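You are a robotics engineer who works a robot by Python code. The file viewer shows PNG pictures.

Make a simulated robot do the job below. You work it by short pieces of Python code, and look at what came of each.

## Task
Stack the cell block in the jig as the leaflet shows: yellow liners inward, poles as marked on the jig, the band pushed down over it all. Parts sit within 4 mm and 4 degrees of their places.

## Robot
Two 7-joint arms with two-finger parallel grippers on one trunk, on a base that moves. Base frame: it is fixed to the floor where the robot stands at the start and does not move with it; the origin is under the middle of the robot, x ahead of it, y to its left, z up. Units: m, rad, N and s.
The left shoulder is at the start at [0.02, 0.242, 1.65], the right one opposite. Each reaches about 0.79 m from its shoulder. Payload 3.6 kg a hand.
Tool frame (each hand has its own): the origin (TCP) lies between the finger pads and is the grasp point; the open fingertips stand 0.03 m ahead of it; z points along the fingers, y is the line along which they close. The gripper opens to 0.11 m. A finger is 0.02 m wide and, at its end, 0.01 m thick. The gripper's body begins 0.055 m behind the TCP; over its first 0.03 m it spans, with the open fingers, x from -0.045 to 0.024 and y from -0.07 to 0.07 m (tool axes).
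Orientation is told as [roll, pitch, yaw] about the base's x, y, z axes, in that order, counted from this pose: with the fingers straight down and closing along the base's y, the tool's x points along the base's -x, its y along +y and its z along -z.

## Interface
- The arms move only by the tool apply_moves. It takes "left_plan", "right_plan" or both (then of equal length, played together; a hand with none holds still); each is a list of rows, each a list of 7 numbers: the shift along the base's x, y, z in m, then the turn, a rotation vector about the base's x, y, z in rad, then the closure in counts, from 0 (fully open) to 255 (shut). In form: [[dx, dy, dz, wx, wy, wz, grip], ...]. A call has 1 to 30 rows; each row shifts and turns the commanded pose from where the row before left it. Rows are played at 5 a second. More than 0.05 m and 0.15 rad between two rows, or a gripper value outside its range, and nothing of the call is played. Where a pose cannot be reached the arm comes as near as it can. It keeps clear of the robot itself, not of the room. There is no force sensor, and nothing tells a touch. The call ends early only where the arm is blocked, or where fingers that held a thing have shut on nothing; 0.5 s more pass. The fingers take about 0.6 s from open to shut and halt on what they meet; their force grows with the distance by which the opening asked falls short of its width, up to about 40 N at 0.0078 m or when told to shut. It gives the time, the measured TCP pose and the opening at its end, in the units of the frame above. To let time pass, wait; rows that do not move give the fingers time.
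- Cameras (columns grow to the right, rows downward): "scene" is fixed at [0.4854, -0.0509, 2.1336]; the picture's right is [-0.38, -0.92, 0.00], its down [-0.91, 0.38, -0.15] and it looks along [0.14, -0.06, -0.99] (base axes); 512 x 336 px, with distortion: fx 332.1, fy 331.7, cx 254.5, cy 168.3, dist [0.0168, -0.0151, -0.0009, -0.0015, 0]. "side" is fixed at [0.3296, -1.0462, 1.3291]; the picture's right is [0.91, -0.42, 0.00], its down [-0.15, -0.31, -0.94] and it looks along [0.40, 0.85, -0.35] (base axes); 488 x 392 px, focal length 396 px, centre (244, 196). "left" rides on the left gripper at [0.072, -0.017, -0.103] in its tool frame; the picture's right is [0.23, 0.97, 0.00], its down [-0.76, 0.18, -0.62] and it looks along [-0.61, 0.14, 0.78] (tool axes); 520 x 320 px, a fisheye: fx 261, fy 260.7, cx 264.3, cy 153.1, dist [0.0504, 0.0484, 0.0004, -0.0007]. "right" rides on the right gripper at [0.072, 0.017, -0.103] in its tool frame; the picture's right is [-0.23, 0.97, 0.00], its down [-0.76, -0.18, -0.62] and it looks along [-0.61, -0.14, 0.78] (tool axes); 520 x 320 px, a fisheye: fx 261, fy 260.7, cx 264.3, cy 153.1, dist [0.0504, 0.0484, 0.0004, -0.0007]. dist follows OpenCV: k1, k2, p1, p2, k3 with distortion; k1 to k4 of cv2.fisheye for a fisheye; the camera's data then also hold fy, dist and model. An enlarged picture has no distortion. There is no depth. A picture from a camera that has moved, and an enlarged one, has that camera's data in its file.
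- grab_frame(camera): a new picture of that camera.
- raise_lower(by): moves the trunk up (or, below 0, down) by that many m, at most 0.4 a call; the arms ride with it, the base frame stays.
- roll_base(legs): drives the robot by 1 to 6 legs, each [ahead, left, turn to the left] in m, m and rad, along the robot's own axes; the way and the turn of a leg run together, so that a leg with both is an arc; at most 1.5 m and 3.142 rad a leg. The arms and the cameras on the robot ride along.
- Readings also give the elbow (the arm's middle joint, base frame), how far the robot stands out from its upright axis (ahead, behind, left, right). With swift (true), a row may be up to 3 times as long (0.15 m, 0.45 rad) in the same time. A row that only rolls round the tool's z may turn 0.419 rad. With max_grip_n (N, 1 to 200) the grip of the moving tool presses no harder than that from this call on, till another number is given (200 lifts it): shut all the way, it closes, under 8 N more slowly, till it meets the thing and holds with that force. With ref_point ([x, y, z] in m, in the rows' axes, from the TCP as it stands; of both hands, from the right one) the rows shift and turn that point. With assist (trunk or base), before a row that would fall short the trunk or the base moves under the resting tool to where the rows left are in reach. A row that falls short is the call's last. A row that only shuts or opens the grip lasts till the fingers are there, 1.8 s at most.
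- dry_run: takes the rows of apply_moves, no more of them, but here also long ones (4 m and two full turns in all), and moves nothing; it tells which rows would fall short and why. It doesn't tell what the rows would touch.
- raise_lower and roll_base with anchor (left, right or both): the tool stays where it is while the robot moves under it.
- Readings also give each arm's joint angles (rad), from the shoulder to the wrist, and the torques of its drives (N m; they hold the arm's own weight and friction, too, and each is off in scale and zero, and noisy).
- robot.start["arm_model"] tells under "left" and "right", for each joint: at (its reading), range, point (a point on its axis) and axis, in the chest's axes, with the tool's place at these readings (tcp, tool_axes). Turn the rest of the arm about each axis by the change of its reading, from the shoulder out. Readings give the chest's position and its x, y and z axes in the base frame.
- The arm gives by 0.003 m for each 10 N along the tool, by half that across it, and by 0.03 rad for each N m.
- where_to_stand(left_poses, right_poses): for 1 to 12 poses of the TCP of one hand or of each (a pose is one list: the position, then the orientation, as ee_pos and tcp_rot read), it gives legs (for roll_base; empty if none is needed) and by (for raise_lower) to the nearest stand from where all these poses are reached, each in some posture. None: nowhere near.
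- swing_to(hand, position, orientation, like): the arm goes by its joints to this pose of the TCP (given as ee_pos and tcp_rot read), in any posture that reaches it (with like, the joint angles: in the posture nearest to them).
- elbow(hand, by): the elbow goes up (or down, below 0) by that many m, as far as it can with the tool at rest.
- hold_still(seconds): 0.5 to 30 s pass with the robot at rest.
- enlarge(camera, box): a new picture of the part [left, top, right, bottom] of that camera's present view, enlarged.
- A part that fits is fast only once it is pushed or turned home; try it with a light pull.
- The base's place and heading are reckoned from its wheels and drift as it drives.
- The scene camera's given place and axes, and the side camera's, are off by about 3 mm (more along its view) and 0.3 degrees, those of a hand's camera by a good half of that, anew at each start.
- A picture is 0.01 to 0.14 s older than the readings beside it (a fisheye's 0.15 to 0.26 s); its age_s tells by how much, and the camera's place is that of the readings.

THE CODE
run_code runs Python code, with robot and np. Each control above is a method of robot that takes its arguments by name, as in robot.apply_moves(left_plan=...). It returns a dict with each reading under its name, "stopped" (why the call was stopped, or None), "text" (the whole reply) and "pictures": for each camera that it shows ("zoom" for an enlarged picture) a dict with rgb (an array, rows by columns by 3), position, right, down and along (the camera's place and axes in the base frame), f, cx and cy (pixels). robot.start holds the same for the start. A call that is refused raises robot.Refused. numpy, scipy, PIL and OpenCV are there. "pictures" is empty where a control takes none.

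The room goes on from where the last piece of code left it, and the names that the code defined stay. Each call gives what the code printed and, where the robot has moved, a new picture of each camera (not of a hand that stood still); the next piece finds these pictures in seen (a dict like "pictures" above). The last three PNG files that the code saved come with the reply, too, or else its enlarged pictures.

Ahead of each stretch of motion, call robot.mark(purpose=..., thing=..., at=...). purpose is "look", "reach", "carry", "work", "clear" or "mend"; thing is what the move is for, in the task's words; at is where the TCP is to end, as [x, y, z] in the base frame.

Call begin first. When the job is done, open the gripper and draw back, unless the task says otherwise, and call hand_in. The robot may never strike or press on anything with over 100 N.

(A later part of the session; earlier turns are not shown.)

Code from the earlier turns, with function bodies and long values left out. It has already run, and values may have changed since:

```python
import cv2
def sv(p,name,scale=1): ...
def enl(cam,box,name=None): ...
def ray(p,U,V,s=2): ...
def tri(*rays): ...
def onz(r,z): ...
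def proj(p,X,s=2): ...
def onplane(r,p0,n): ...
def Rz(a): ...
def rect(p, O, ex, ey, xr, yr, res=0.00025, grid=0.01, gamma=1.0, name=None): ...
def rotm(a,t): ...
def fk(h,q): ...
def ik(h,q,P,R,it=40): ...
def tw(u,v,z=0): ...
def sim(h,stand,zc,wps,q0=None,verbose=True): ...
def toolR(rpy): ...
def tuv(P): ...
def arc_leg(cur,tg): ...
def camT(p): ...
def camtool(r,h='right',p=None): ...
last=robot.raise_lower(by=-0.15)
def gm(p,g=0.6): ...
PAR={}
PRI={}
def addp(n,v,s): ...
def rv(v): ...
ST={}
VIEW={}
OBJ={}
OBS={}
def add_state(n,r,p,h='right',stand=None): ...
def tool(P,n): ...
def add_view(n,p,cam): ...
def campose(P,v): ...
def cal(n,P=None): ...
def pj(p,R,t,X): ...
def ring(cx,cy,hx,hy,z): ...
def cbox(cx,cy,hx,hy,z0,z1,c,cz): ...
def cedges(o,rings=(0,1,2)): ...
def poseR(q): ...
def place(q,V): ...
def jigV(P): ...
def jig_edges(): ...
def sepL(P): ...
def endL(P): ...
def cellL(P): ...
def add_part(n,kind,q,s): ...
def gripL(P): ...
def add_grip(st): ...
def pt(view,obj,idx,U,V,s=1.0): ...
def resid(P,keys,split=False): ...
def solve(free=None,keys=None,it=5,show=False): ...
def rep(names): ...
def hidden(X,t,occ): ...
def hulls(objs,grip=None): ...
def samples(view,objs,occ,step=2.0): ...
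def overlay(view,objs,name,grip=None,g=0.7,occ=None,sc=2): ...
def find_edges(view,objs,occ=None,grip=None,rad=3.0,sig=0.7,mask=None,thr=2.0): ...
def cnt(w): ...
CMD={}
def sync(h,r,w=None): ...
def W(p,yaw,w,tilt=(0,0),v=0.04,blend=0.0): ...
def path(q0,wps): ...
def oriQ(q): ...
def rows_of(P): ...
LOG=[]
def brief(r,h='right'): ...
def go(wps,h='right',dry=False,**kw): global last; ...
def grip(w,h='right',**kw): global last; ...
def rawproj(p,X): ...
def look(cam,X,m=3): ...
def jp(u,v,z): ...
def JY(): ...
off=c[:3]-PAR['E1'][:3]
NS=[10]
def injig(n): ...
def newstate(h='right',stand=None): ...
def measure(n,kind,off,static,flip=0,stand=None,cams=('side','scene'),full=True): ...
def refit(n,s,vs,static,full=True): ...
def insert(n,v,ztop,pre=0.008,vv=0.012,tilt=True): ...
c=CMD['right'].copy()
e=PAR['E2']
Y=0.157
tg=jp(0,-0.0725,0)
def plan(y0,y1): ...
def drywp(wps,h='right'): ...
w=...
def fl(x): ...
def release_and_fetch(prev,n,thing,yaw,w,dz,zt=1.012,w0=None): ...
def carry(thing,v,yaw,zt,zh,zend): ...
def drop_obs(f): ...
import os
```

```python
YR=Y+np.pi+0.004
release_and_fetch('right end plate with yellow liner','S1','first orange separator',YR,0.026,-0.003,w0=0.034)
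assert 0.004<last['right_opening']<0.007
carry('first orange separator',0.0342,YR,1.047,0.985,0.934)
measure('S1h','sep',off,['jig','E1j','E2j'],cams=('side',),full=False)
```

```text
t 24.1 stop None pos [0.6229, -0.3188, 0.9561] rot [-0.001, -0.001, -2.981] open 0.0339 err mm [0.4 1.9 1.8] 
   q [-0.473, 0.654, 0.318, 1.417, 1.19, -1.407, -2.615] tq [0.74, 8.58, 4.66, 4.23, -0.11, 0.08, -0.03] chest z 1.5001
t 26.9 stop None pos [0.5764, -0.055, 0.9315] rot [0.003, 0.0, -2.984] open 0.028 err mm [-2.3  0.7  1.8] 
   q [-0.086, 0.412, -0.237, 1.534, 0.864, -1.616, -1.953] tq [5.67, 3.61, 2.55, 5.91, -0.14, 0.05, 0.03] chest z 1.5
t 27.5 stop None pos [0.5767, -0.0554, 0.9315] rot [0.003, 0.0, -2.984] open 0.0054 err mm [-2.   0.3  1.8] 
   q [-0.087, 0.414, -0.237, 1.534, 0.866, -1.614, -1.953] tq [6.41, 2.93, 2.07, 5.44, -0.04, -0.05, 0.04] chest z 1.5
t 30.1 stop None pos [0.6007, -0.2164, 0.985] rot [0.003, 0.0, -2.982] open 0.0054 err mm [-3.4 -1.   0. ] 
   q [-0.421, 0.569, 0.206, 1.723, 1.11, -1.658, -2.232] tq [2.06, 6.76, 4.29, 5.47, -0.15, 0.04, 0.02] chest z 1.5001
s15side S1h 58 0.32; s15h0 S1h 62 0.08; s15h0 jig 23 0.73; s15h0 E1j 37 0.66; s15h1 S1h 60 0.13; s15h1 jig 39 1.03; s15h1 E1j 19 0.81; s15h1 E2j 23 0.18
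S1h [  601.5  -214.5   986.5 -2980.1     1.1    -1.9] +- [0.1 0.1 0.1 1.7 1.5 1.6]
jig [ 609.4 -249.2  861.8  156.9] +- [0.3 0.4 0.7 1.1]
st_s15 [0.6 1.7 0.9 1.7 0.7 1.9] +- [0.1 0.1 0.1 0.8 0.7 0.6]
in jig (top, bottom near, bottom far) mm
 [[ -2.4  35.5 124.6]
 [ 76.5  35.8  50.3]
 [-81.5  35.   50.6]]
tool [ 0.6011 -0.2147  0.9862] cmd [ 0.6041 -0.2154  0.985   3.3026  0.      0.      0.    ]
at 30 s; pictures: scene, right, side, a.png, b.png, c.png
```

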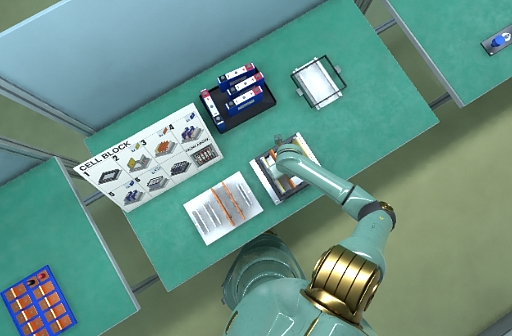

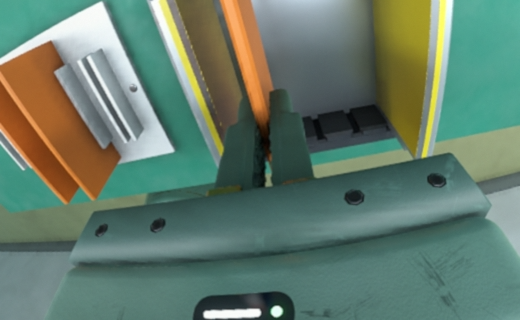

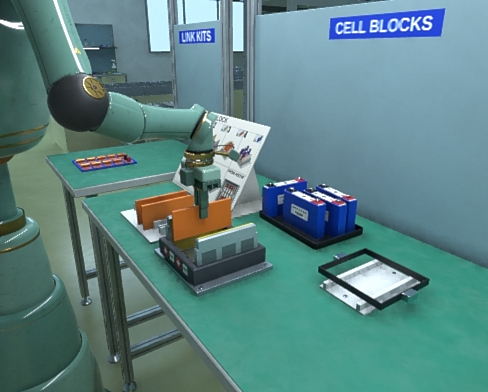

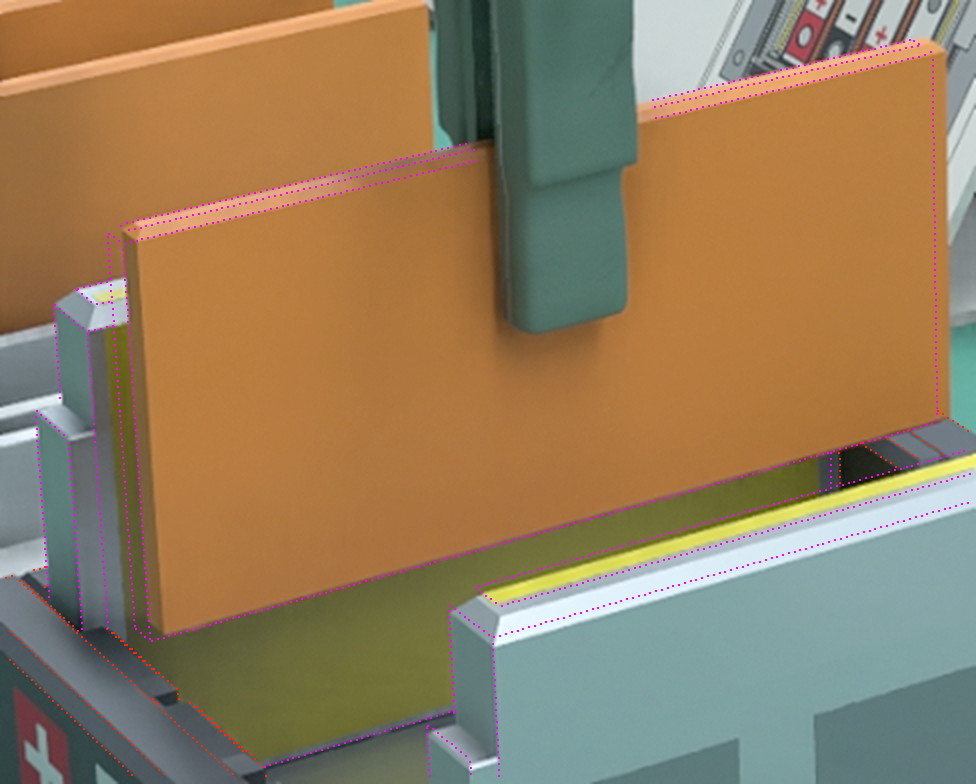

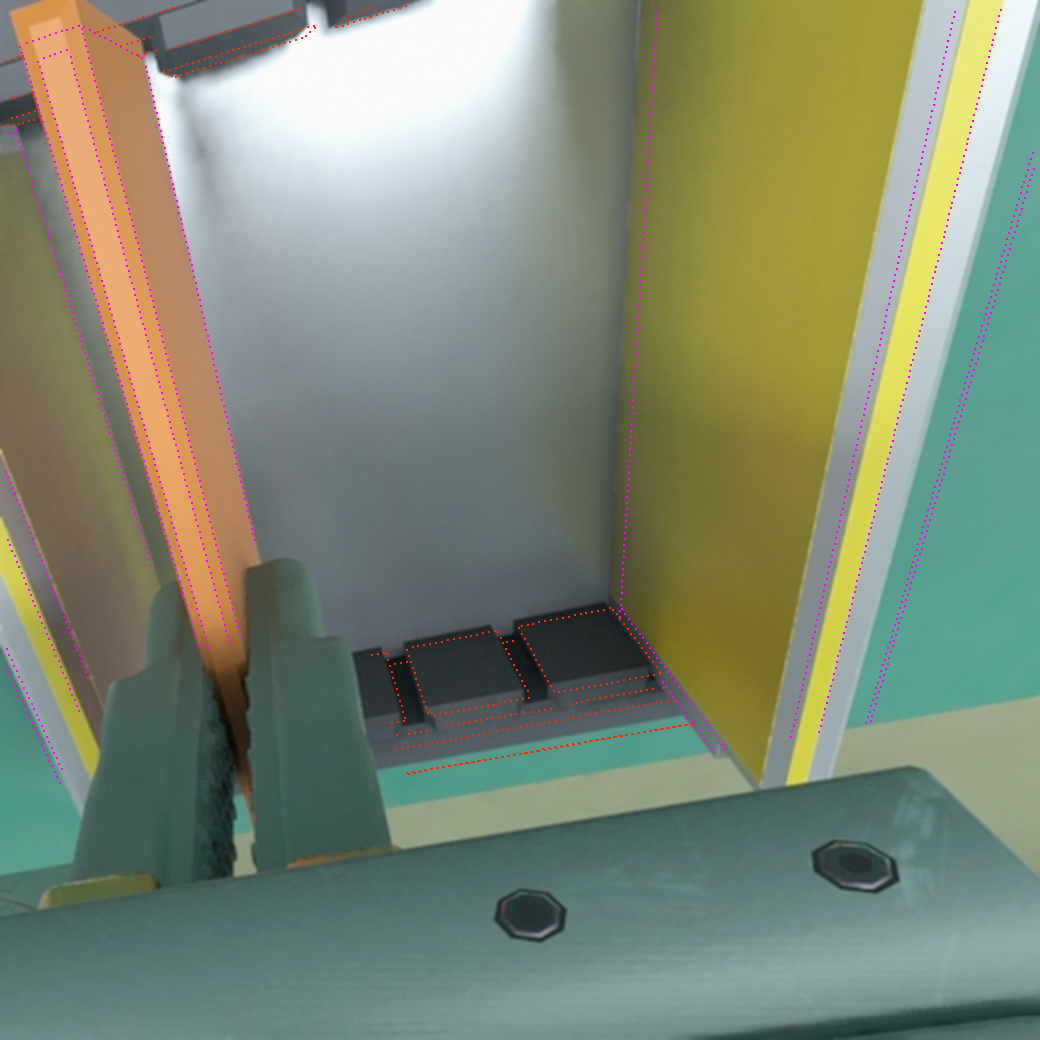

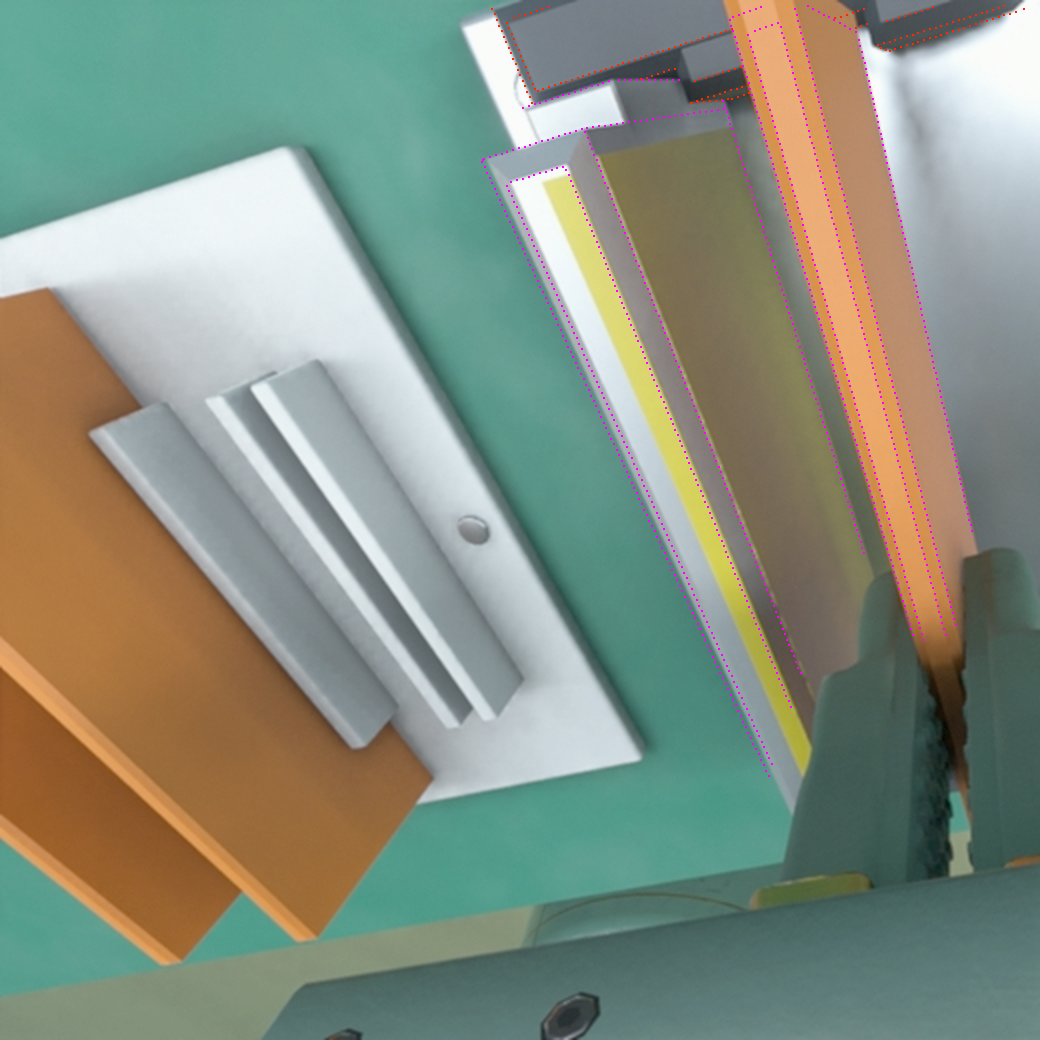

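```python
def coarse(name,vs,objs,occ,grip,span=0.004,step=0.0005,spanz=None):
    # grid search over the translation of parameter `name`
    H=hulls(occ,grip);g=np.arange(-span,span+1e-9,step);sz=span if spanz is None else spanz;gz=np.arange(-sz,sz+1e-9,step)
    D=np.array(np.meshgrid(g,g,gz)).reshape(3,-1).T;sc=np.zeros(len(D))
    for v in vs:
        S=samples(v,objs,H,5.0)
        if not S: continue
        im=cv2.GaussianBlur((255*(VIEW[v]['p']['rgb']/255.)**0.7).astype(np.float32),(0,0),1.3)
        gx=cv2.Sobel(im,cv2.CV_32F,1,0)/8;gy=cv2.Sobel(im,cv2.CV_32F,0,1)/8
        def uvs(P):
            Vs={o:OBJ[o]['V'](P) for o in objs};C=campose(P,VIEW[v])
            return [pj(VIEW[v]['p'],*C,Vs[o][i]+tt[:,None]*(Vs[o][j]-Vs[o][i])) for o,i,j,tt,u,n in S]
        u0=uvs(PAR);Js=[]
        for a in range(3):
            Q=dict(PAR);Q[name]=PAR[name].copy();Q[name][a]+=1e-4;Js.append([(x-y)/1e-4 for x,y in zip(uvs(Q),u0)])
        for k,(o,i,j,tt,u,n) in enumerate(S):
            E=np.linalg.norm(gx*n[0]+gy*n[1],axis=2);E=E/(E+6)
            idx=np.unique(np.linspace(0,len(tt)-1,10).astype(int))
            U=u0[k][idx][None]+np.einsum('da,apc->dpc',D,np.array([Js[a][k][idx] for a in range(3)]))
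            x=np.clip(U[...,0].astype(int),0,E.shape[1]-1);y=np.clip(U[...,1].astype(int),0,E.shape[0]-1)
            sc+=E[y,x].mean(1)*np.sqrt(len(tt))
    b=np.argmax(sc);PAR[name]=PAR[name].copy();PAR[name][:3]+=D[b];return D[b]*1000
def refit(n,s,vs,static,full=False,loose=()):
    fixed=[o for o in static if o in('jig','S1','S2','S3','E2','cA','cB','cC','cD')];loose=[o for o in static if o not in fixed]
    allo=[n]+static;hv=[v for v in vs if VIEW[v]['cam']==s];drop_obs(lambda k:k[0] in vs)
    PAR['st_'+s]=np.zeros(6);PAR[n]=PRI[n][0].copy()
    d1=coarse('st_'+s,hv,fixed,allo,s,0.003)
    for rad in[4,3,2]:
        for v in hv: find_edges(v,fixed,occ=allo,grip=s,rad=rad)
        solve(free=['st_'+s],keys=[k for k in OBS if k[0] in vs],it=3)
    d2=coarse(n,vs,[n],allo,s,0.004,0.0004)
    for rad in[5,3,2.5,2]:
        for v in vs: find_edges(v,[n],occ=allo,grip=s,rad=rad)
        solve(free=[n,'st_'+s],keys=[k for k in OBS if k[0] in vs],it=3)
    if full: solve(it=3)
    ks=[k for k in OBS if k[0] in vs and len(OBS[k])];print('coarse',d1,d2)
    print('; '.join('%s %s %d %.2f'%(k[0],k[1],len(r),np.median(np.abs(r))) for k,r in zip(ks,resid(PAR,ks,True))))
    rep([n,'st_'+s]);print('in jig (top, bottom ends) mm\n',np.round(injig(n)*1000,1));print('tool',tool(PAR,s)[1],'cmd',CMD['right'])
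    for v,f in zip([vs[0],vs[-1]],'ab'): overlay(v,[n]+fixed,f+'.png',grip=s,occ=allo)
    return s,vs
PRI['S1h'][0][0]+=0.0025
refit('S1h','s15',['s15side','s15h0','s15h1'],['jig','E1j','E2j','S2','S3'])
```

```text
coarse [0.5 1.  3. ] [ 1.2  2.4 -2. ]
s15h0 jig 29 0.39; s15h0 S2 26 0.89; s15h0 S3 20 0.27; s15h1 jig 55 0.44; s15side S1h 74 0.36; s15h0 S1h 63 0.24; s15h1 S1h 65 0.21
S1h [  603.9  -214.2   986.5 -2982.      7.9    -0.8] +- [0.1 0.1 0.1 1.2 1.4 1.4]
st_s15 [ 0.5  1.2  3.8 -2.7 -0.3  0.3] +- [0.1 0.1 0.1 0.6 0.8 0.4]
in jig (top, bottom ends) mm
 [[  0.1  35.4 124.7]
 [ 79.   35.   50.4]
 [-79.   34.6  50.6]]
tool [ 0.601  -0.2153  0.9891] cmd [ 0.6041 -0.2154  0.985   3.3026  0.      0.      0.    ]
at 30 s; pictures: a.png, b.png
```

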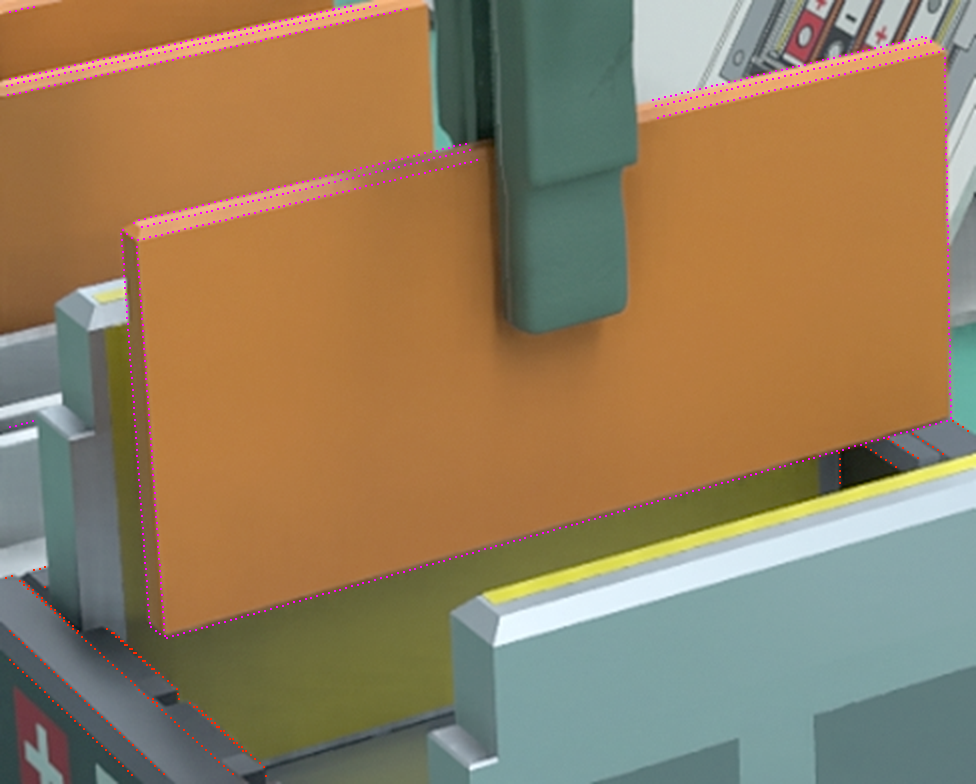

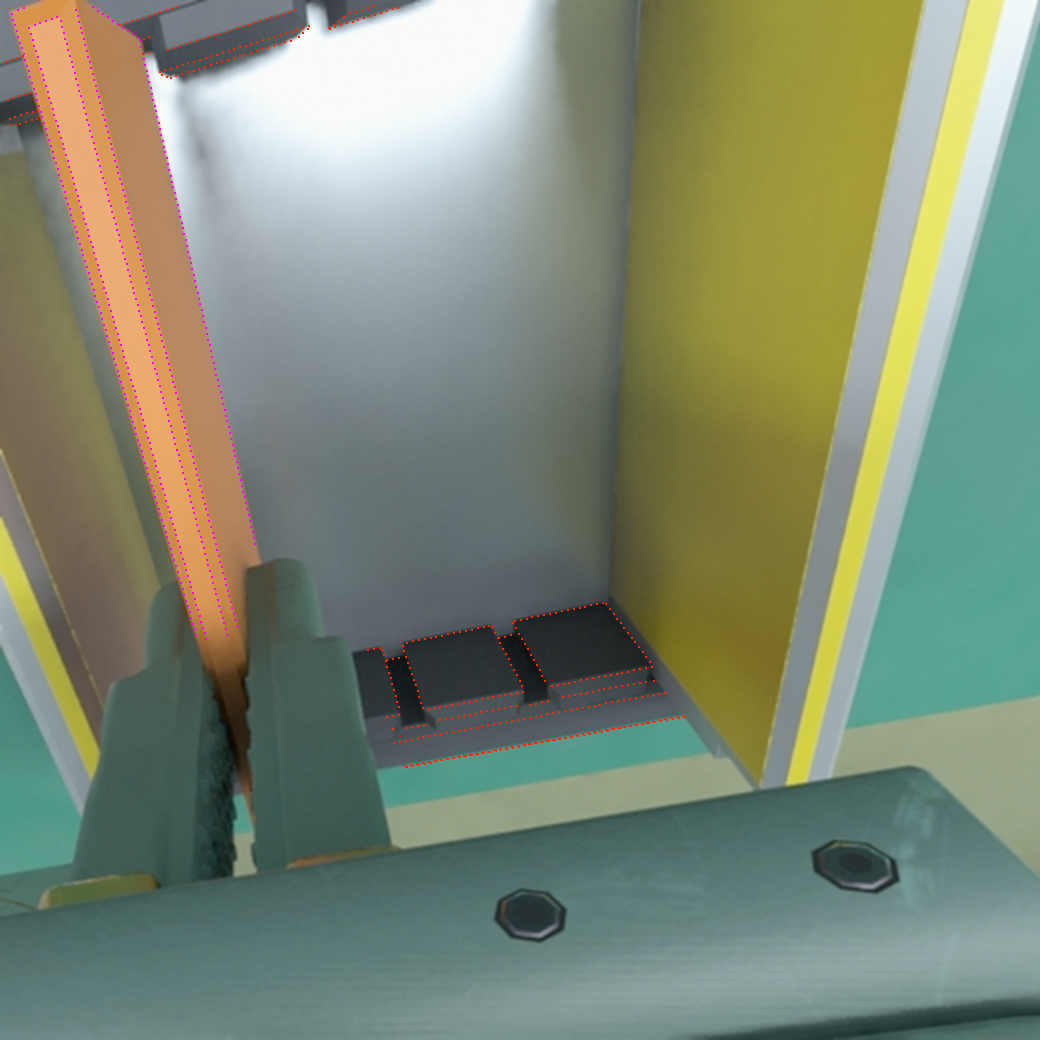

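```python
for s,n in[('s14','E2j'),('s15','S1h')]:
    PRI['st_'+s][1][:]=[0.003]*3+[0.006]*3
    refit(n,s,[s+'side',s+'h0',s+'h1'],['jig','E1j','S2','S3']+(['E2j'] if s=='s15' else []))
    print(ST[s]['Pt'],ST[s]['P2'])
    R,t=tool(PAR,s);w=ST[s]['r']['right_opening']/2+0.001
    print(proj(cal(s+'side'),np.array([[x,y,0.03] for x in(-.01,.01) for y in(w,w+0.009)])@R.T+t))
overlay('s15h0',['jig','S1h','S2','S3'],'a.png',grip='s15',occ=['jig','S1h','S2','S3','E1j'])
def fkpos(r,h='right'):
    p,R,_,_=fk(h,r[h+'_joint angles']);A=np.array(r['chest axes']).T;return A@p+r['chest position']
for h,c,r in LOG: print(np.round((np.array(r['right_ee_pos'])-c[:3])*1000,1),np.round((fkpos(r)-c[:3])*1000,1),r['robot x, y, heading'],r['chest axes'][2])
```

```text
coarse [-0.5  0.   3. ] [0.8 0.8 1.6]
s14h0 jig 127 0.21; s14h1 jig 39 0.17; s14side E2j 54 0.19; s14h0 E2j 62 0.60; s14h1 E2j 64 0.62
E2j [  621.8  -320.6   960.2 -2985.2    -6.6    -5.3] +- [0.1 0.2 0.1 1.2 4.5 1.5]
st_s14 [-0.7 -1.1  3.5 18.5  1.  -0.1] +- [0.1 0.2 0.3 2.8 1.3 0.6]
in jig (top, bottom ends) mm
 [[  1.1 -72.5  98.4]
 [ 74.6 -71.9   2. ]
 [-73.4 -71.8   2.7]]
tool [ 0.6203 -0.3215  0.9591] cmd [ 0.6041 -0.2154  0.985   3.3026  0.      0.      0.    ]
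[ 0.622  -0.3197  0.9558] [ 0.6201 -0.321   0.9555]
[[505.4753 277.4265]
 [528.9308 295.0471]
 [588.1527 252.0754]
 [611.9819 269.279 ]]
coarse [0.5 1.  3. ] [ 0.8  2.4 -1.6]
s15h0 jig 28 0.27; s15h0 S2 37 1.13; s15h0 S3 19 0.35; s15h1 jig 51 0.21; s15side S1h 72 0.41; s15h0 S1h 63 0.27; s15h1 S1h 65 0.23
S1h [  604.   -213.9   986.4 -2981.8    10.6    -0.7] +- [0.1 0.2 0.1 1.2 1.5 1.4]
st_s15 [ 0.5  1.4  4.2 -5.  -0.3  0.5] +- [0.1 0.1 0.1 0.7 1.3 0.5]
in jig (top, bottom ends) mm
 [[  0.1  35.7 124.6]
 [ 79.1  35.1  50.3]
 [-78.9  34.7  50.4]]
tool [ 0.601  -0.215   0.9894] cmd [ 0.6041 -0.2154  0.985   3.3026  0.      0.      0.    ]
[ 0.6007 -0.2164  0.985 ] [ 0.6003 -0.2165  0.9856]
[[500.8104 296.8205]
 [525.7544 313.5625]
 [602.297  271.214 ]
 [627.7144 287.5784]]
[ 1.4 -0.4 -1.1] [-1.7  1.  -0.8] [0.1536, 0.0148, 0.658] [0.0046, 0.0037, 1.0]
[-0.4 -1.2  0.2] [-1.4 -0.8  0. ] [0.1536, 0.0148, 0.658] [0.0049, 0.0034, 1.0]
[-0.3 -1.6 -1.2] [-1.2  0.2  0.3] [0.1536, 0.0148, 0.658] [0.0051, 0.0034, 1.0]
[ 0.8 -0.4 -1. ] [ 0.7  0.4 -1.3] [0.1536, 0.0148, 0.658] [0.0046, 0.0039, 1.0]
[-2.8 -0.7 -0.6] [-3.9  0.2 -0.6] [0.1536, 0.0148, 0.658] [0.005, 0.0034, 1.0]
[-0.5  1.   1.5] [-2.5  1.2  0.2] [0.1535, 0.0148, 0.658] [0.0045, 0.0033, 1.0]
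[-2.3  0.7  1.8] [-2.9 -0.2  1.7] [0.1536, 0.0148, 0.658] [0.0047, 0.0035, 1.0]
[-3.4 -1.   0. ] [-3.8 -1.3  0.2] [0.1536, 0.0148, 0.658] [0.0048, 0.0036, 1.0]
at 30 s; pictures: b.png, a.png
```

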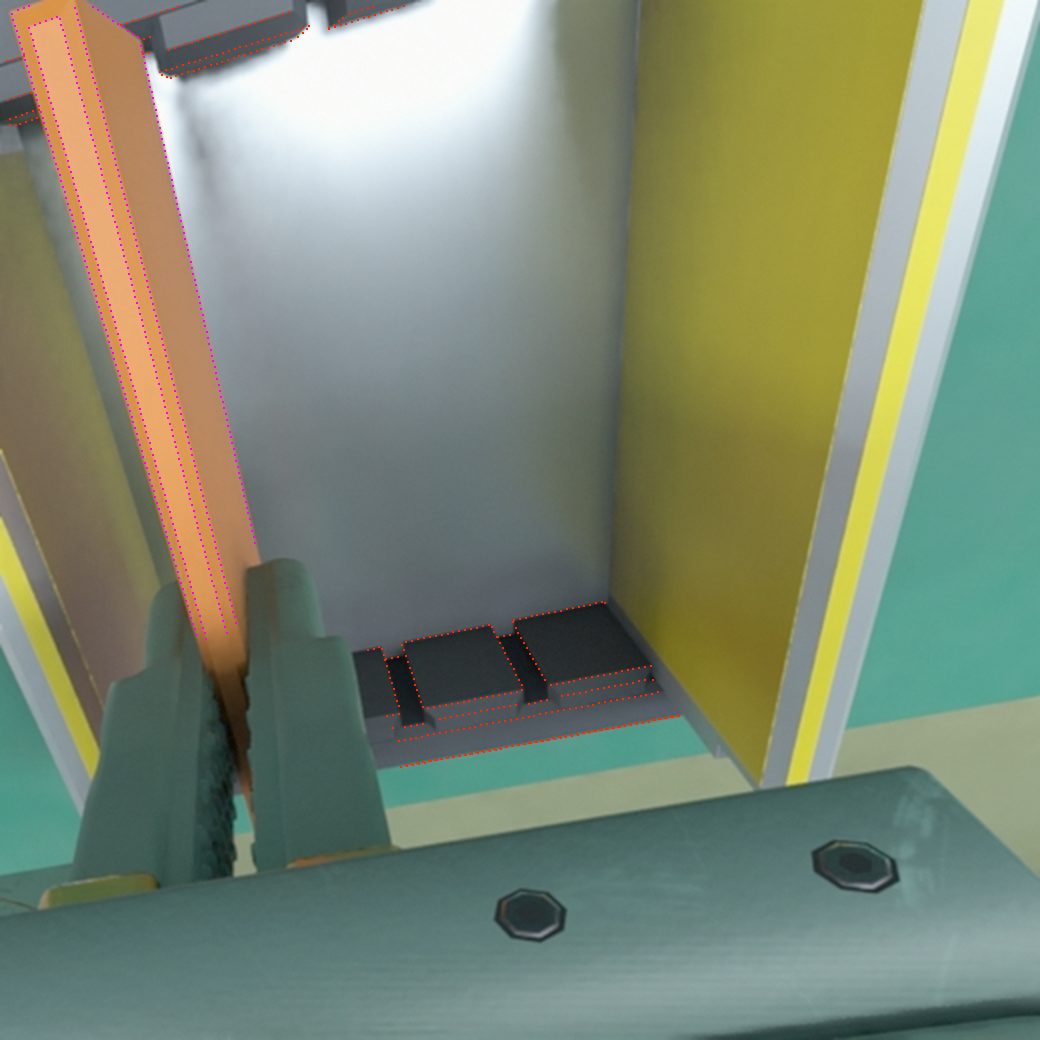

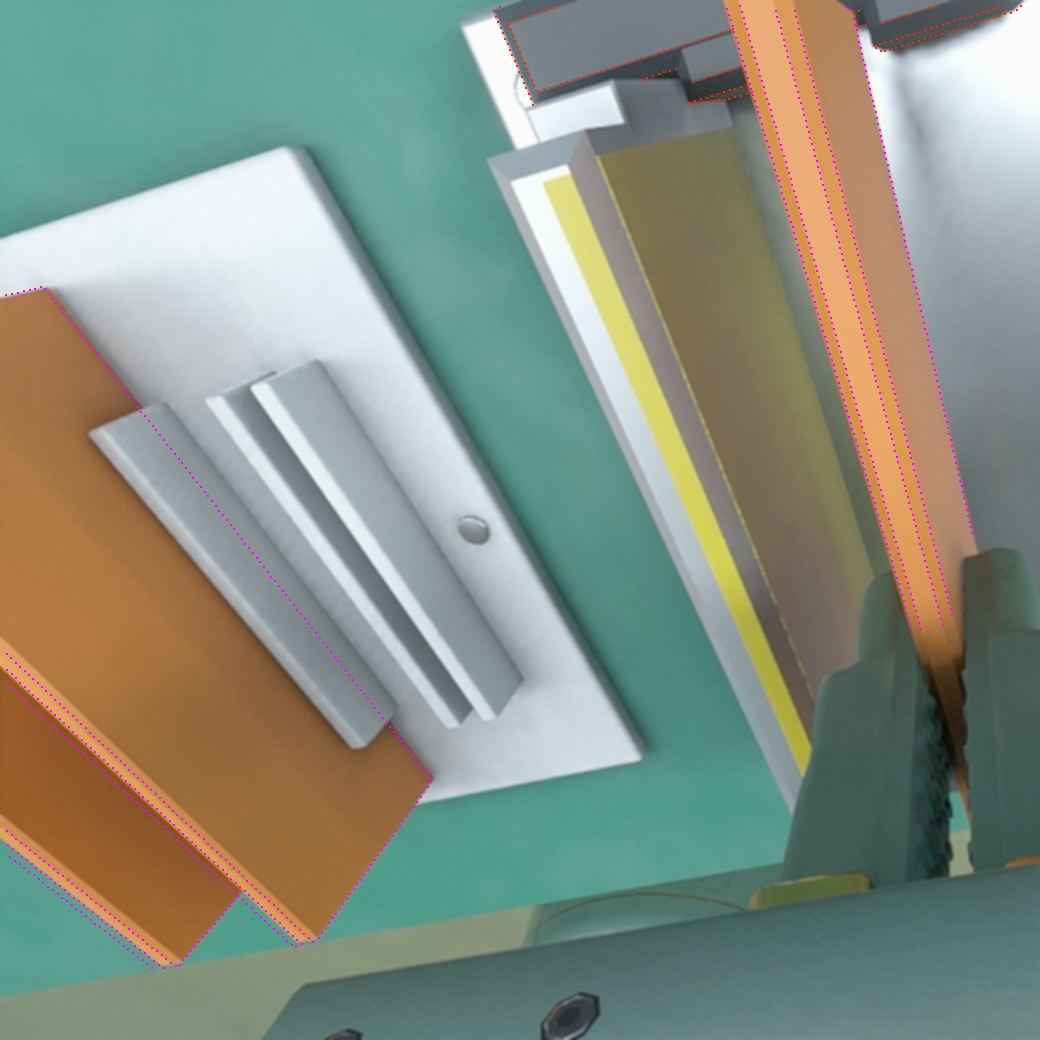

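```python
p=enl('right',[200,0,460,190]);o=VIEW['s15h1']['p']
print(p['age_s'],o['age_s'],p['position'],o['position'],p['f'],o['f'],np.abs(p['rgb'].astype(float)-o['rgb']).mean())
drop_obs(lambda k:k[0][:3] in('s14','s15'))
measure('S1h','sep',np.array([-0.003,0,-0.001]),['jig','E1j','E2j','S2','S3'],cams=('side',),full=False)
```

```text
0.222 0.222 [ 0.6744 -0.2219  1.0891] [ 0.6744 -0.2219  1.0891] 416.6 416.6 8.823762327416173
coarse [0.5 1.  3. ] [0.4 2.4 0. ]
s16h0 jig 29 0.41; s16h0 S2 28 0.88; s16h0 S3 20 0.27; s16h1 jig 50 0.43; s16side S1h 71 0.38; s16h0 S1h 63 0.24; s16h1 S1h 65 0.20
S1h [  604.   -214.2   986.5 -2982.2     7.8    -0.8] +- [0.1 0.1 0.1 1.2 1.4 1.4]
st_s16 [ 0.5  1.2  3.7 -2.5 -0.1  0.2] +- [0.1 0.1 0.1 0.6 0.8 0.4]
in jig (top, bottom ends) mm
 [[  0.1  35.4 124.7]
 [ 79.   35.   50.4]
 [-78.9  34.6  50.5]]
tool [ 0.601  -0.2153  0.989 ] cmd [ 0.6041 -0.2154  0.985   3.3026  0.      0.      0.    ]
at 30 s; pictures: a.png, b.png
```

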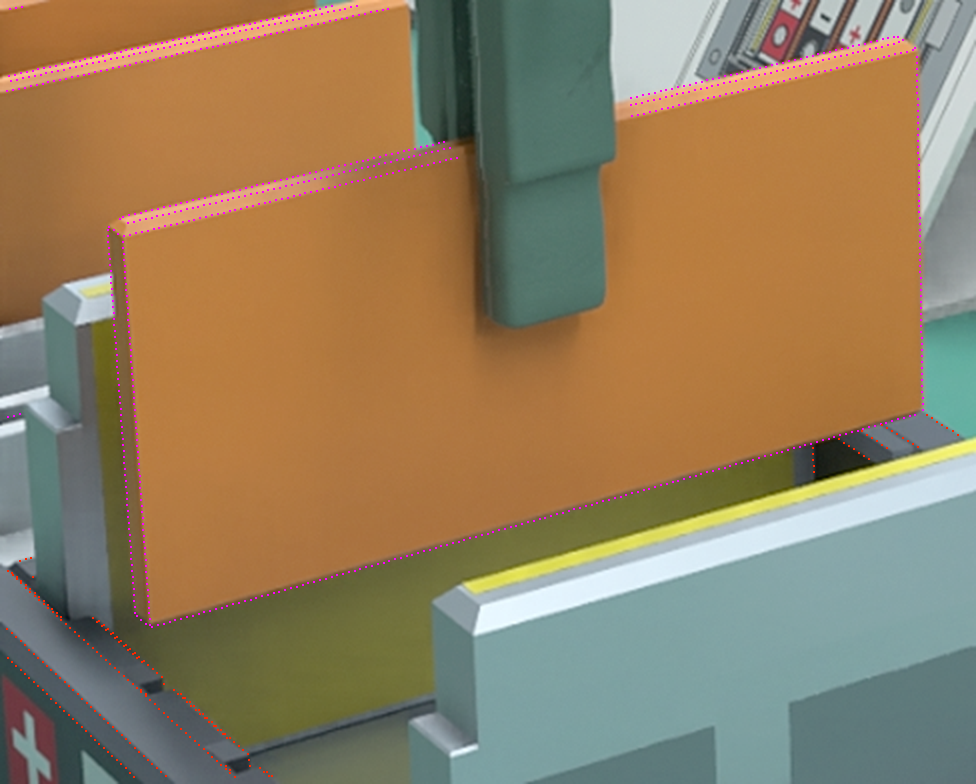

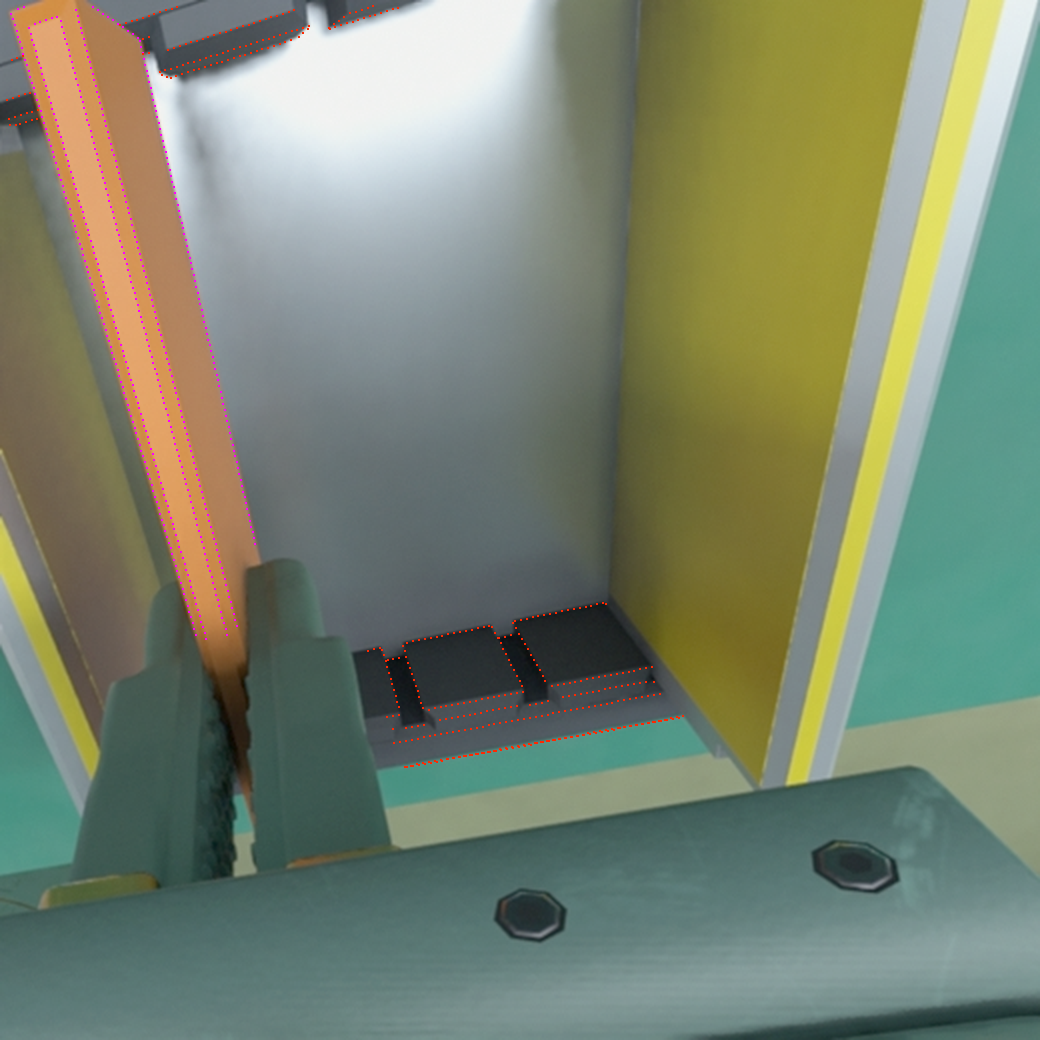

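```python
drop_obs(lambda k:k[0][:3] in('s16',))
last=robot.hold_still(seconds=0.5);brief(last)
measure('S1h','sep',np.array([-0.003,0,-0.001]),['jig','E1j','E2j','S2','S3'],cams=('side',),full=False)
os.remove('a.png')
```

```text
t 30.6 stop None pos [0.6005, -0.2164, 0.9853] rot [0.003, 0.0, -2.984] open 0.0054 err mm [-3.6 -1.   0.3] 
   q [-0.421, 0.569, 0.208, 1.724, 1.112, -1.66, -2.231] tq [2.65, 7.2, 4.1, 5.25, -0.06, -0.07, 0.0] chest z 1.5002
coarse [1.  0.5 0. ] [0.  0.8 1.2]
s17h0 jig 31 0.08; s17h0 S2 37 0.27; s17h0 S3 25 0.26; s17h1 jig 47 0.22; s17side S1h 72 0.24; s17h0 S1h 63 0.07; s17h1 S1h 65 0.07
S1h [  603.6  -215.5   987.5 -2983.     -0.4    -0.5] +- [0.1 0.1 0.1 1.2 1.4 1.4]
st_s17 [ 0.7  0.5 -0.2  1.5 -0.5  1. ] +- [0.1 0.1 0.1 0.5 0.8 0.4]
in jig (top, bottom ends) mm
 [[ -0.5  34.1 125.7]
 [ 78.4  34.3  51.4]
 [-79.5  34.   51.5]]
tool [ 0.601  -0.2159  0.9854] cmd [ 0.6041 -0.2154  0.985   3.3026  0.      0.      0.    ]
at 31 s; pictures: scene, side, b.png
```

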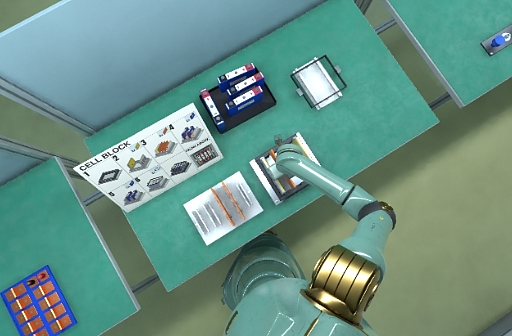

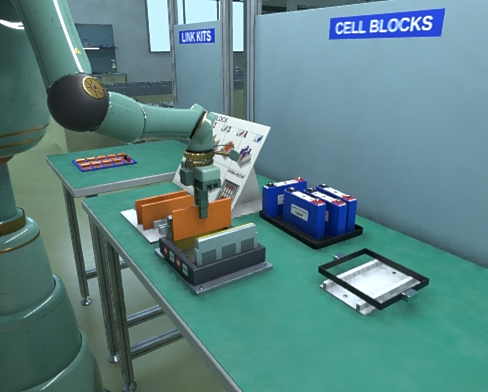

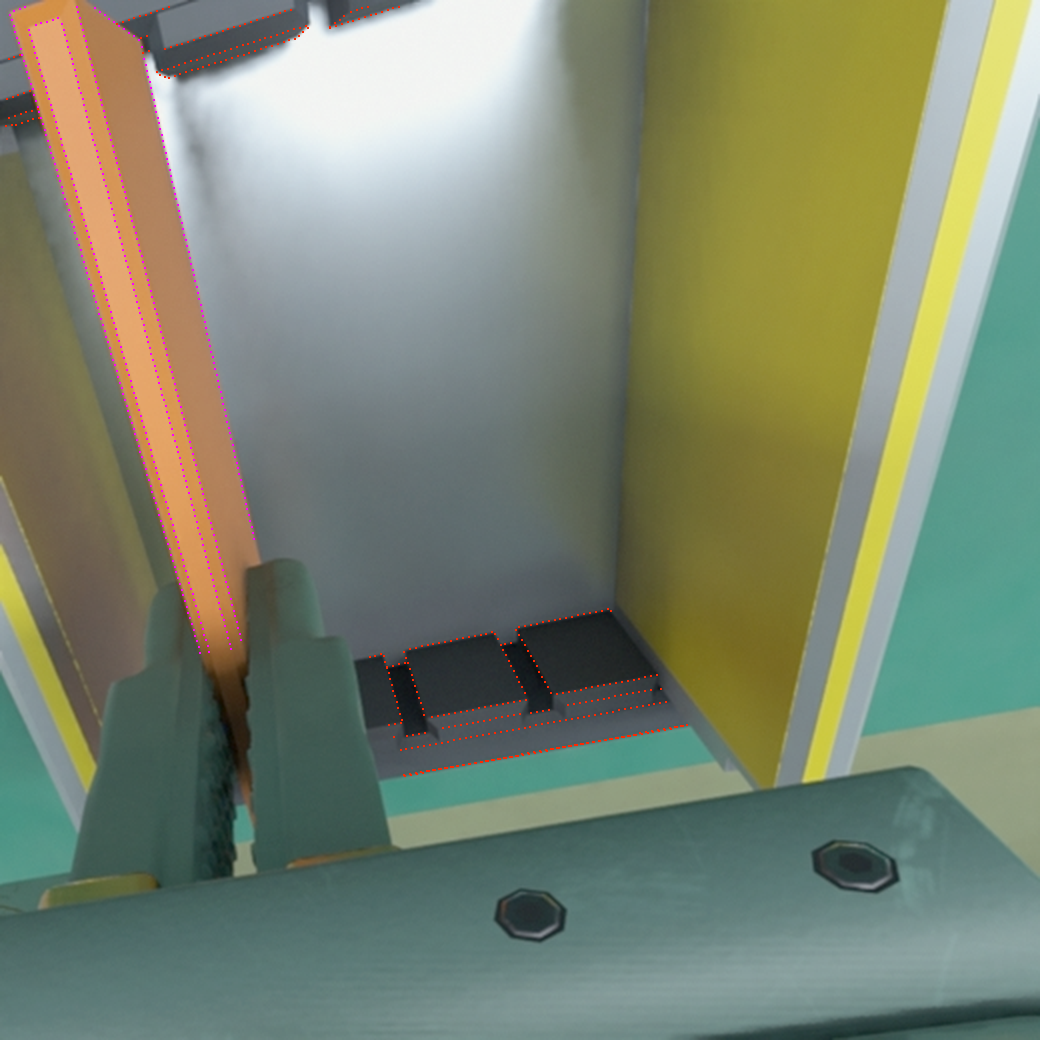

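```python
def wait(t=0.5):
    global last
    last=robot.hold_still(seconds=t)
def placed(n,kind,v,z,yaw=0): add_part(n,kind,[*jp(0,v,z),JY()+yaw,0,0],[0.002,0.002,0.002,0.01,0.015,0.005])
def seat(n,v,ztop):
    z0=last['right_ee_pos'][2];need=injig(n)[0,2]-ztop
    insert(n,v,ztop);got=z0-last['right_ee_pos'][2];print('needed',need,'went',got);assert got>need-0.003
seat('S1h',0.0342,0.0753);placed('S1j','sep',0.0342,0.0753)
release_and_fetch('first orange separator','S2','second orange separator',YR,0.026,-0.003,w0=0.022)
assert 0.004<last['right_opening']<0.007
carry('second orange separator',0.0,YR-0.002,1.047,0.985,0.934);wait()
measure('S2h','sep',np.array([-0.003,0,-0.002]),['jig','E1j','E2j','S1j','S3'],cams=('side',),full=False)
```

```text
corr [0.0005 0.0001 0.    ] [0.0005 0.0002 0.    ] -0.0016595817440916427 -0.0503880474223907
t 32.0 stop None pos [0.6021, -0.2152, 0.9345] rot [0.003, 0.0, -2.984] open 0.0054 err mm [-2.5  0.  -0.1] 
   q [-0.34, 0.518, 0.147, 1.52, 0.998, -1.492, -2.368] tq [3.4, 7.4, 3.58, 5.19, -0.38, 0.49, 0.01] chest z 1.5
needed 0.0503880474223907 went 0.050799999999999956
t 32.6 stop None pos [0.6041, -0.2154, 0.9339] rot [0.003, 0.0, -2.984] open 0.0223 err mm [-0.5 -0.2 -0.7] 
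   q [-0.339, 0.518, 0.145, 1.518, 0.998, -1.491, -2.368] tq [3.26, 7.02, 3.18, 4.72, -0.16, 0.01, -0.01] chest z 1.5003
t 35.2 stop None pos [0.5725, -0.0098, 0.9276] rot [-0.002, -0.004, -2.982] open 0.0249 err mm [ 1.   0.4 -2.1] 
   q [0.0, 0.314, -0.271, 1.463, 0.806, -1.651, -1.92] tq [6.79, 2.66, 2.04, 6.06, -0.1, 0.05, -0.01] chest z 1.5006
t 35.8 stop None pos [0.5726, -0.0098, 0.9274] rot [-0.002, -0.004, -2.982] open 0.0051 err mm [ 1.1  0.4 -2.3] 
   q [0.0, 0.314, -0.272, 1.463, 0.805, -1.649, -1.92] tq [7.21, 1.66, 1.78, 5.88, -0.1, 0.03, 0.0] chest z 1.5006
t 39.0 stop None pos [0.6073, -0.2492, 0.9862] rot [0.007, 0.001, -2.988] open 0.0051 err mm [-2.1 -0.   1.2] 
   q [-0.426, 0.496, 0.354, 1.682, 1.103, -1.703, -2.37] tq [2.2, 7.03, 4.03, 5.6, -0.05, -0.05, -0.01] chest z 1.5005
coarse [ 0.5  0.5 -0.5] [-3.6  0.   3.2]
s18h0 jig 45 0.14; s18h0 S3 16 0.32; s18h1 jig 36 0.27; s18side S2h 65 0.23; s18h0 S2h 67 0.09; s18h1 S2h 65 0.08
S2h [  606.5  -248.9   990.7 -2990.7     4.8     1.8] +- [0.1 0.2 0.1 1.2 1.4 1.3]
st_s18 [ 0.3  0.5 -0.   0.3 -0.9  0.6] +- [0.1 0.1 0.2 0.6 0.7 0.4]
in jig (top, bottom ends) mm
 [[ -2.9   0.7 128.8]
 [ 76.3  -0.1  54.8]
 [-81.7   0.8  54.5]]
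tool [ 0.6073 -0.2488  0.9858] cmd [ 0.6094 -0.2492  0.985   3.3006  0.      0.      0.    ]
at 40 s; pictures: scene, right, side, a.png, b.png
```

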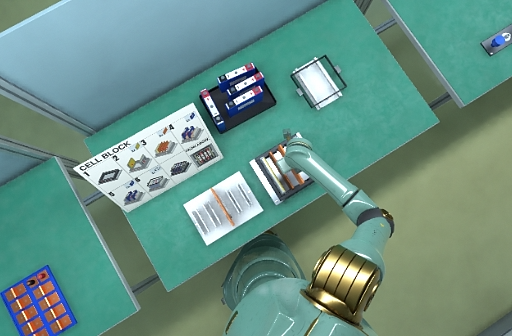

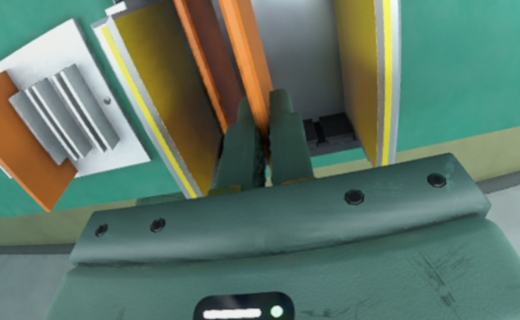

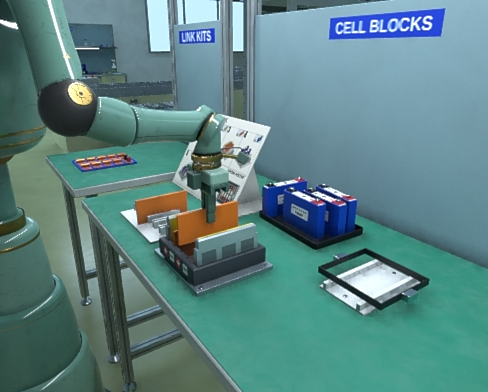

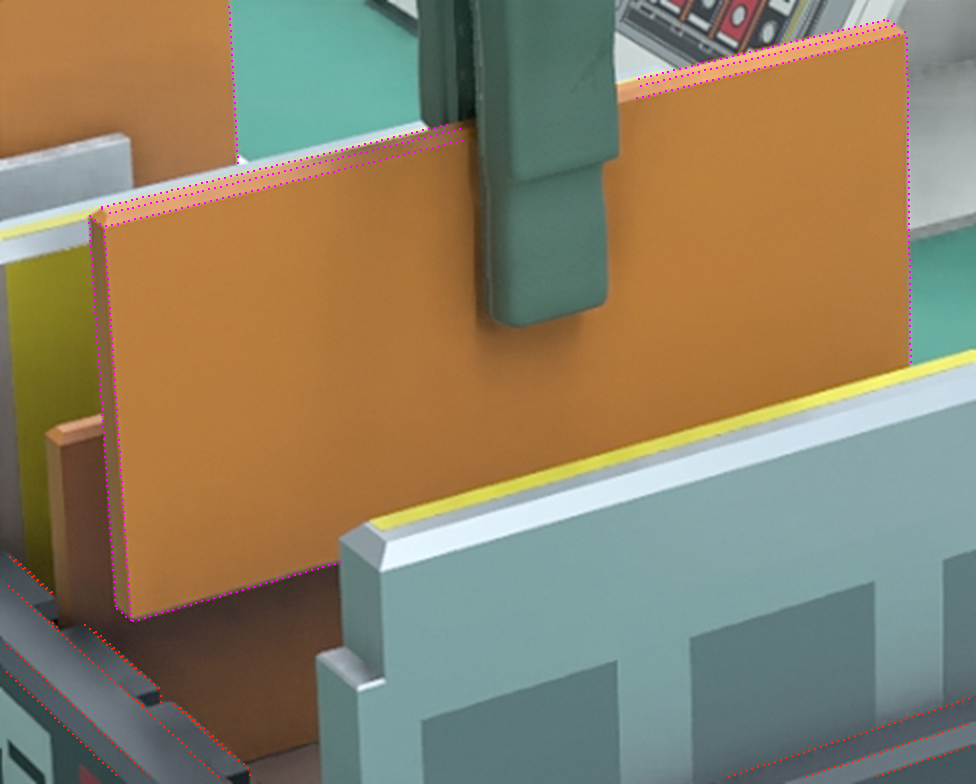

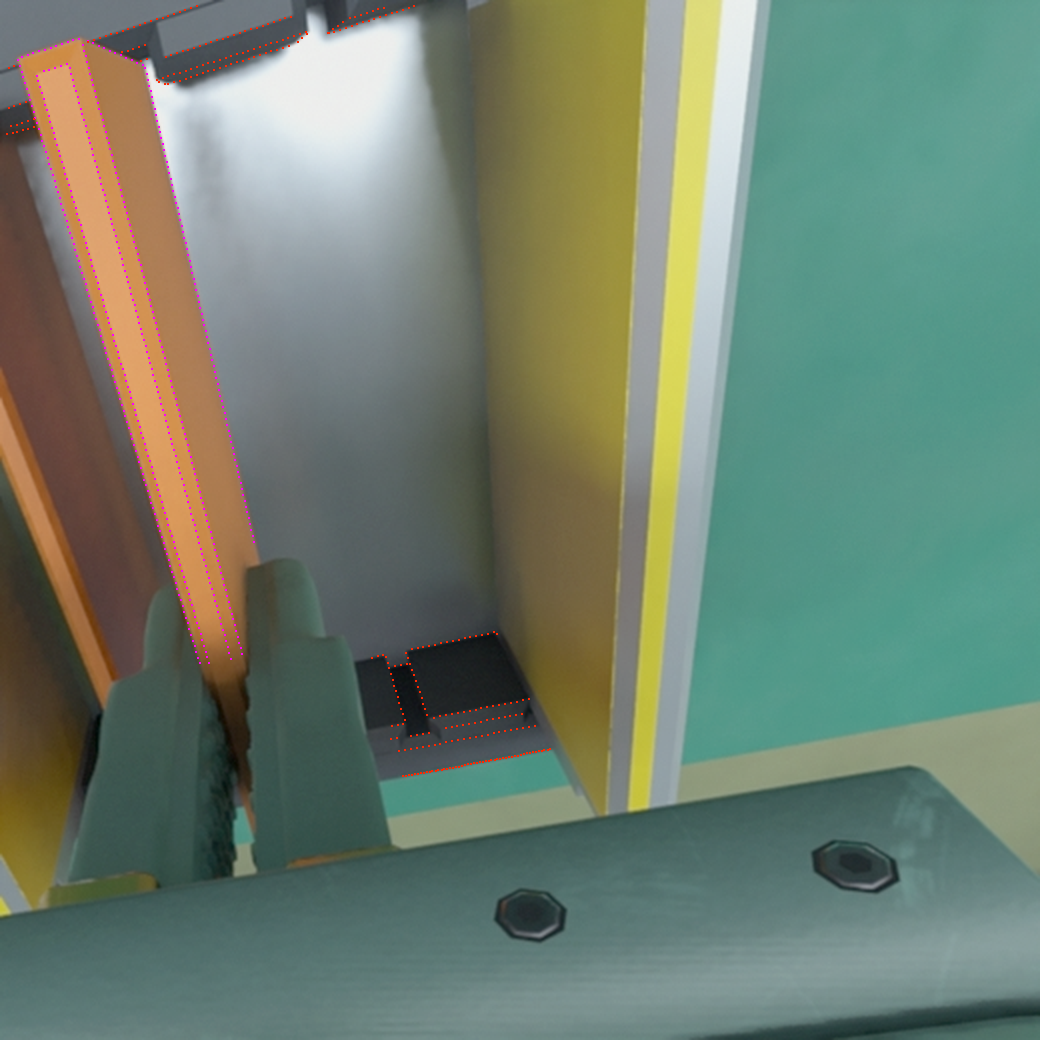

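```python
def insert(n,v,ztop,pre=0.008,vv=0.012):
    X=injig(n);c=CMD['right'].copy();q=PAR[n];s='s%d'%NS[0]
    err=ST[s]['P']+PAR['st_'+s][:3]-c[:3];err[2]=0
    dyaw=-0.7*((q[3]-JY()+np.pi/2)%np.pi-np.pi/2)
    b=(X[1]+X[2])/2;d=Rz(JY())@np.array([-b[0],v-b[1],0]);d2=Rz(JY())@np.array([-X[0,0],v-X[0,1],0])
    dz=ztop-X[0,2];print('corr',d,d2,dyaw,dz,err)
    return go([W(c[:3]+d+0.2*err+[0,0,-pre],c[3]+dyaw,c[6],c[4:6],v=0.008),W(c[:3]+(d+d2)/2+0.6*err+[0,0,dz],c[3]+dyaw,c[6],c[4:6],v=vv)])
seat('S2h',0.0,0.0756);placed('S2j','sep',0.0,0.0753)
release_and_fetch('second orange separator','S3','third orange separator',YR,0.026,-0.002,w0=0.022)
assert 0.004<last['right_opening']<0.007
carry('third orange separator',-0.0342,YR,1.047,0.982,0.934);wait()
measure('S3h','sep',np.array([0,0,-0.004]),['jig','E1j','E2j','S1j','S2j'],cams=('side',),full=False)
```

```text
corr [0.0027 0.0001 0.    ] [ 0.0029 -0.0003  0.    ] 0.004197953067088189 -0.05324907637336129 [-0.0021  0.0004  0.    ]
t 40.9 stop None pos [0.6094, -0.2508, 0.9317] rot [0.0, -0.003, -2.983] open 0.0051 err mm [-1.6 -1.8 -0.1] 
   q [-0.34, 0.464, 0.291, 1.456, 0.991, -1.508, -2.529] tq [1.14, 7.46, 2.89, 3.99, -0.35, -0.39, 0.01] chest z 1.501
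needed 0.05324907637336129 went 0.05449999999999999
t 41.5 stop None pos [0.6087, -0.2503, 0.9308] rot [0.0, -0.003, -2.983] open 0.0223 err mm [-2.3 -1.3 -1. ] 
   q [-0.34, 0.464, 0.291, 1.452, 0.99, -1.503, -2.532] tq [1.97, 7.07, 3.36, 5.27, -0.15, 0.0, 0.02] chest z 1.4996
t 44.6 stop None pos [0.5613, 0.035, 0.93] rot [0.003, 0.003, -2.982] open 0.0254 err mm [-3.1 -0.3 -0.7] 
   q [0.056, 0.194, -0.274, 1.415, 0.716, -1.698, -1.887] tq [7.63, 1.03, 1.39, 6.28, -0.05, -0.01, -0.01] chest z 1.4989
t 45.2 stop None pos [0.5616, 0.0353, 0.9301] rot [0.003, 0.003, -2.982] open 0.0055 err mm [-2.8  0.  -0.6] 
   q [0.058, 0.194, -0.274, 1.414, 0.716, -1.698, -1.887] tq [8.58, 0.21, 1.38, 6.35, -0.05, -0.05, -0.01] chest z 1.4989
t 48.8 stop None pos [0.6138, -0.2819, 0.98] rot [0.003, 0.003, -2.982] open 0.0055 err mm [-1.  1. -2.] 
   q [-0.398, 0.424, 0.499, 1.609, 1.079, -1.728, -2.546] tq [1.3, 7.96, 3.77, 5.83, -0.07, -0.09, 0.02] chest z 1.499
coarse [ 0.5 -0.5  0. ] [ 2.8  0.  -0.8]
s19h0 jig 48 0.08; s19h1 jig 18 0.11; s19side S3h 58 0.11; s19h0 S3h 65 0.09; s19h1 S3h 66 0.07
S3h [  615.6  -281.8   983.6 -2984.4     1.     -0.7] +- [0.1 0.2 0.1 1.3 1.6 1.5]
st_s19 [ 0.2 -0.3 -0.   0.1  0.3 -0.8] +- [0.1 0.2 0.3 0.9 0.9 0.5]
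in jig (top, bottom ends) mm
 [[  1.  -33.2 121.8]
 [ 79.9 -33.2  47.5]
 [-78.1 -33.3  47.6]]
tool [ 0.6128 -0.2821  0.9805] cmd [ 0.6148 -0.2829  0.982   3.3026  0.      0.      0.    ]
at 49 s; pictures: scene, right, side, a.png, b.png
```

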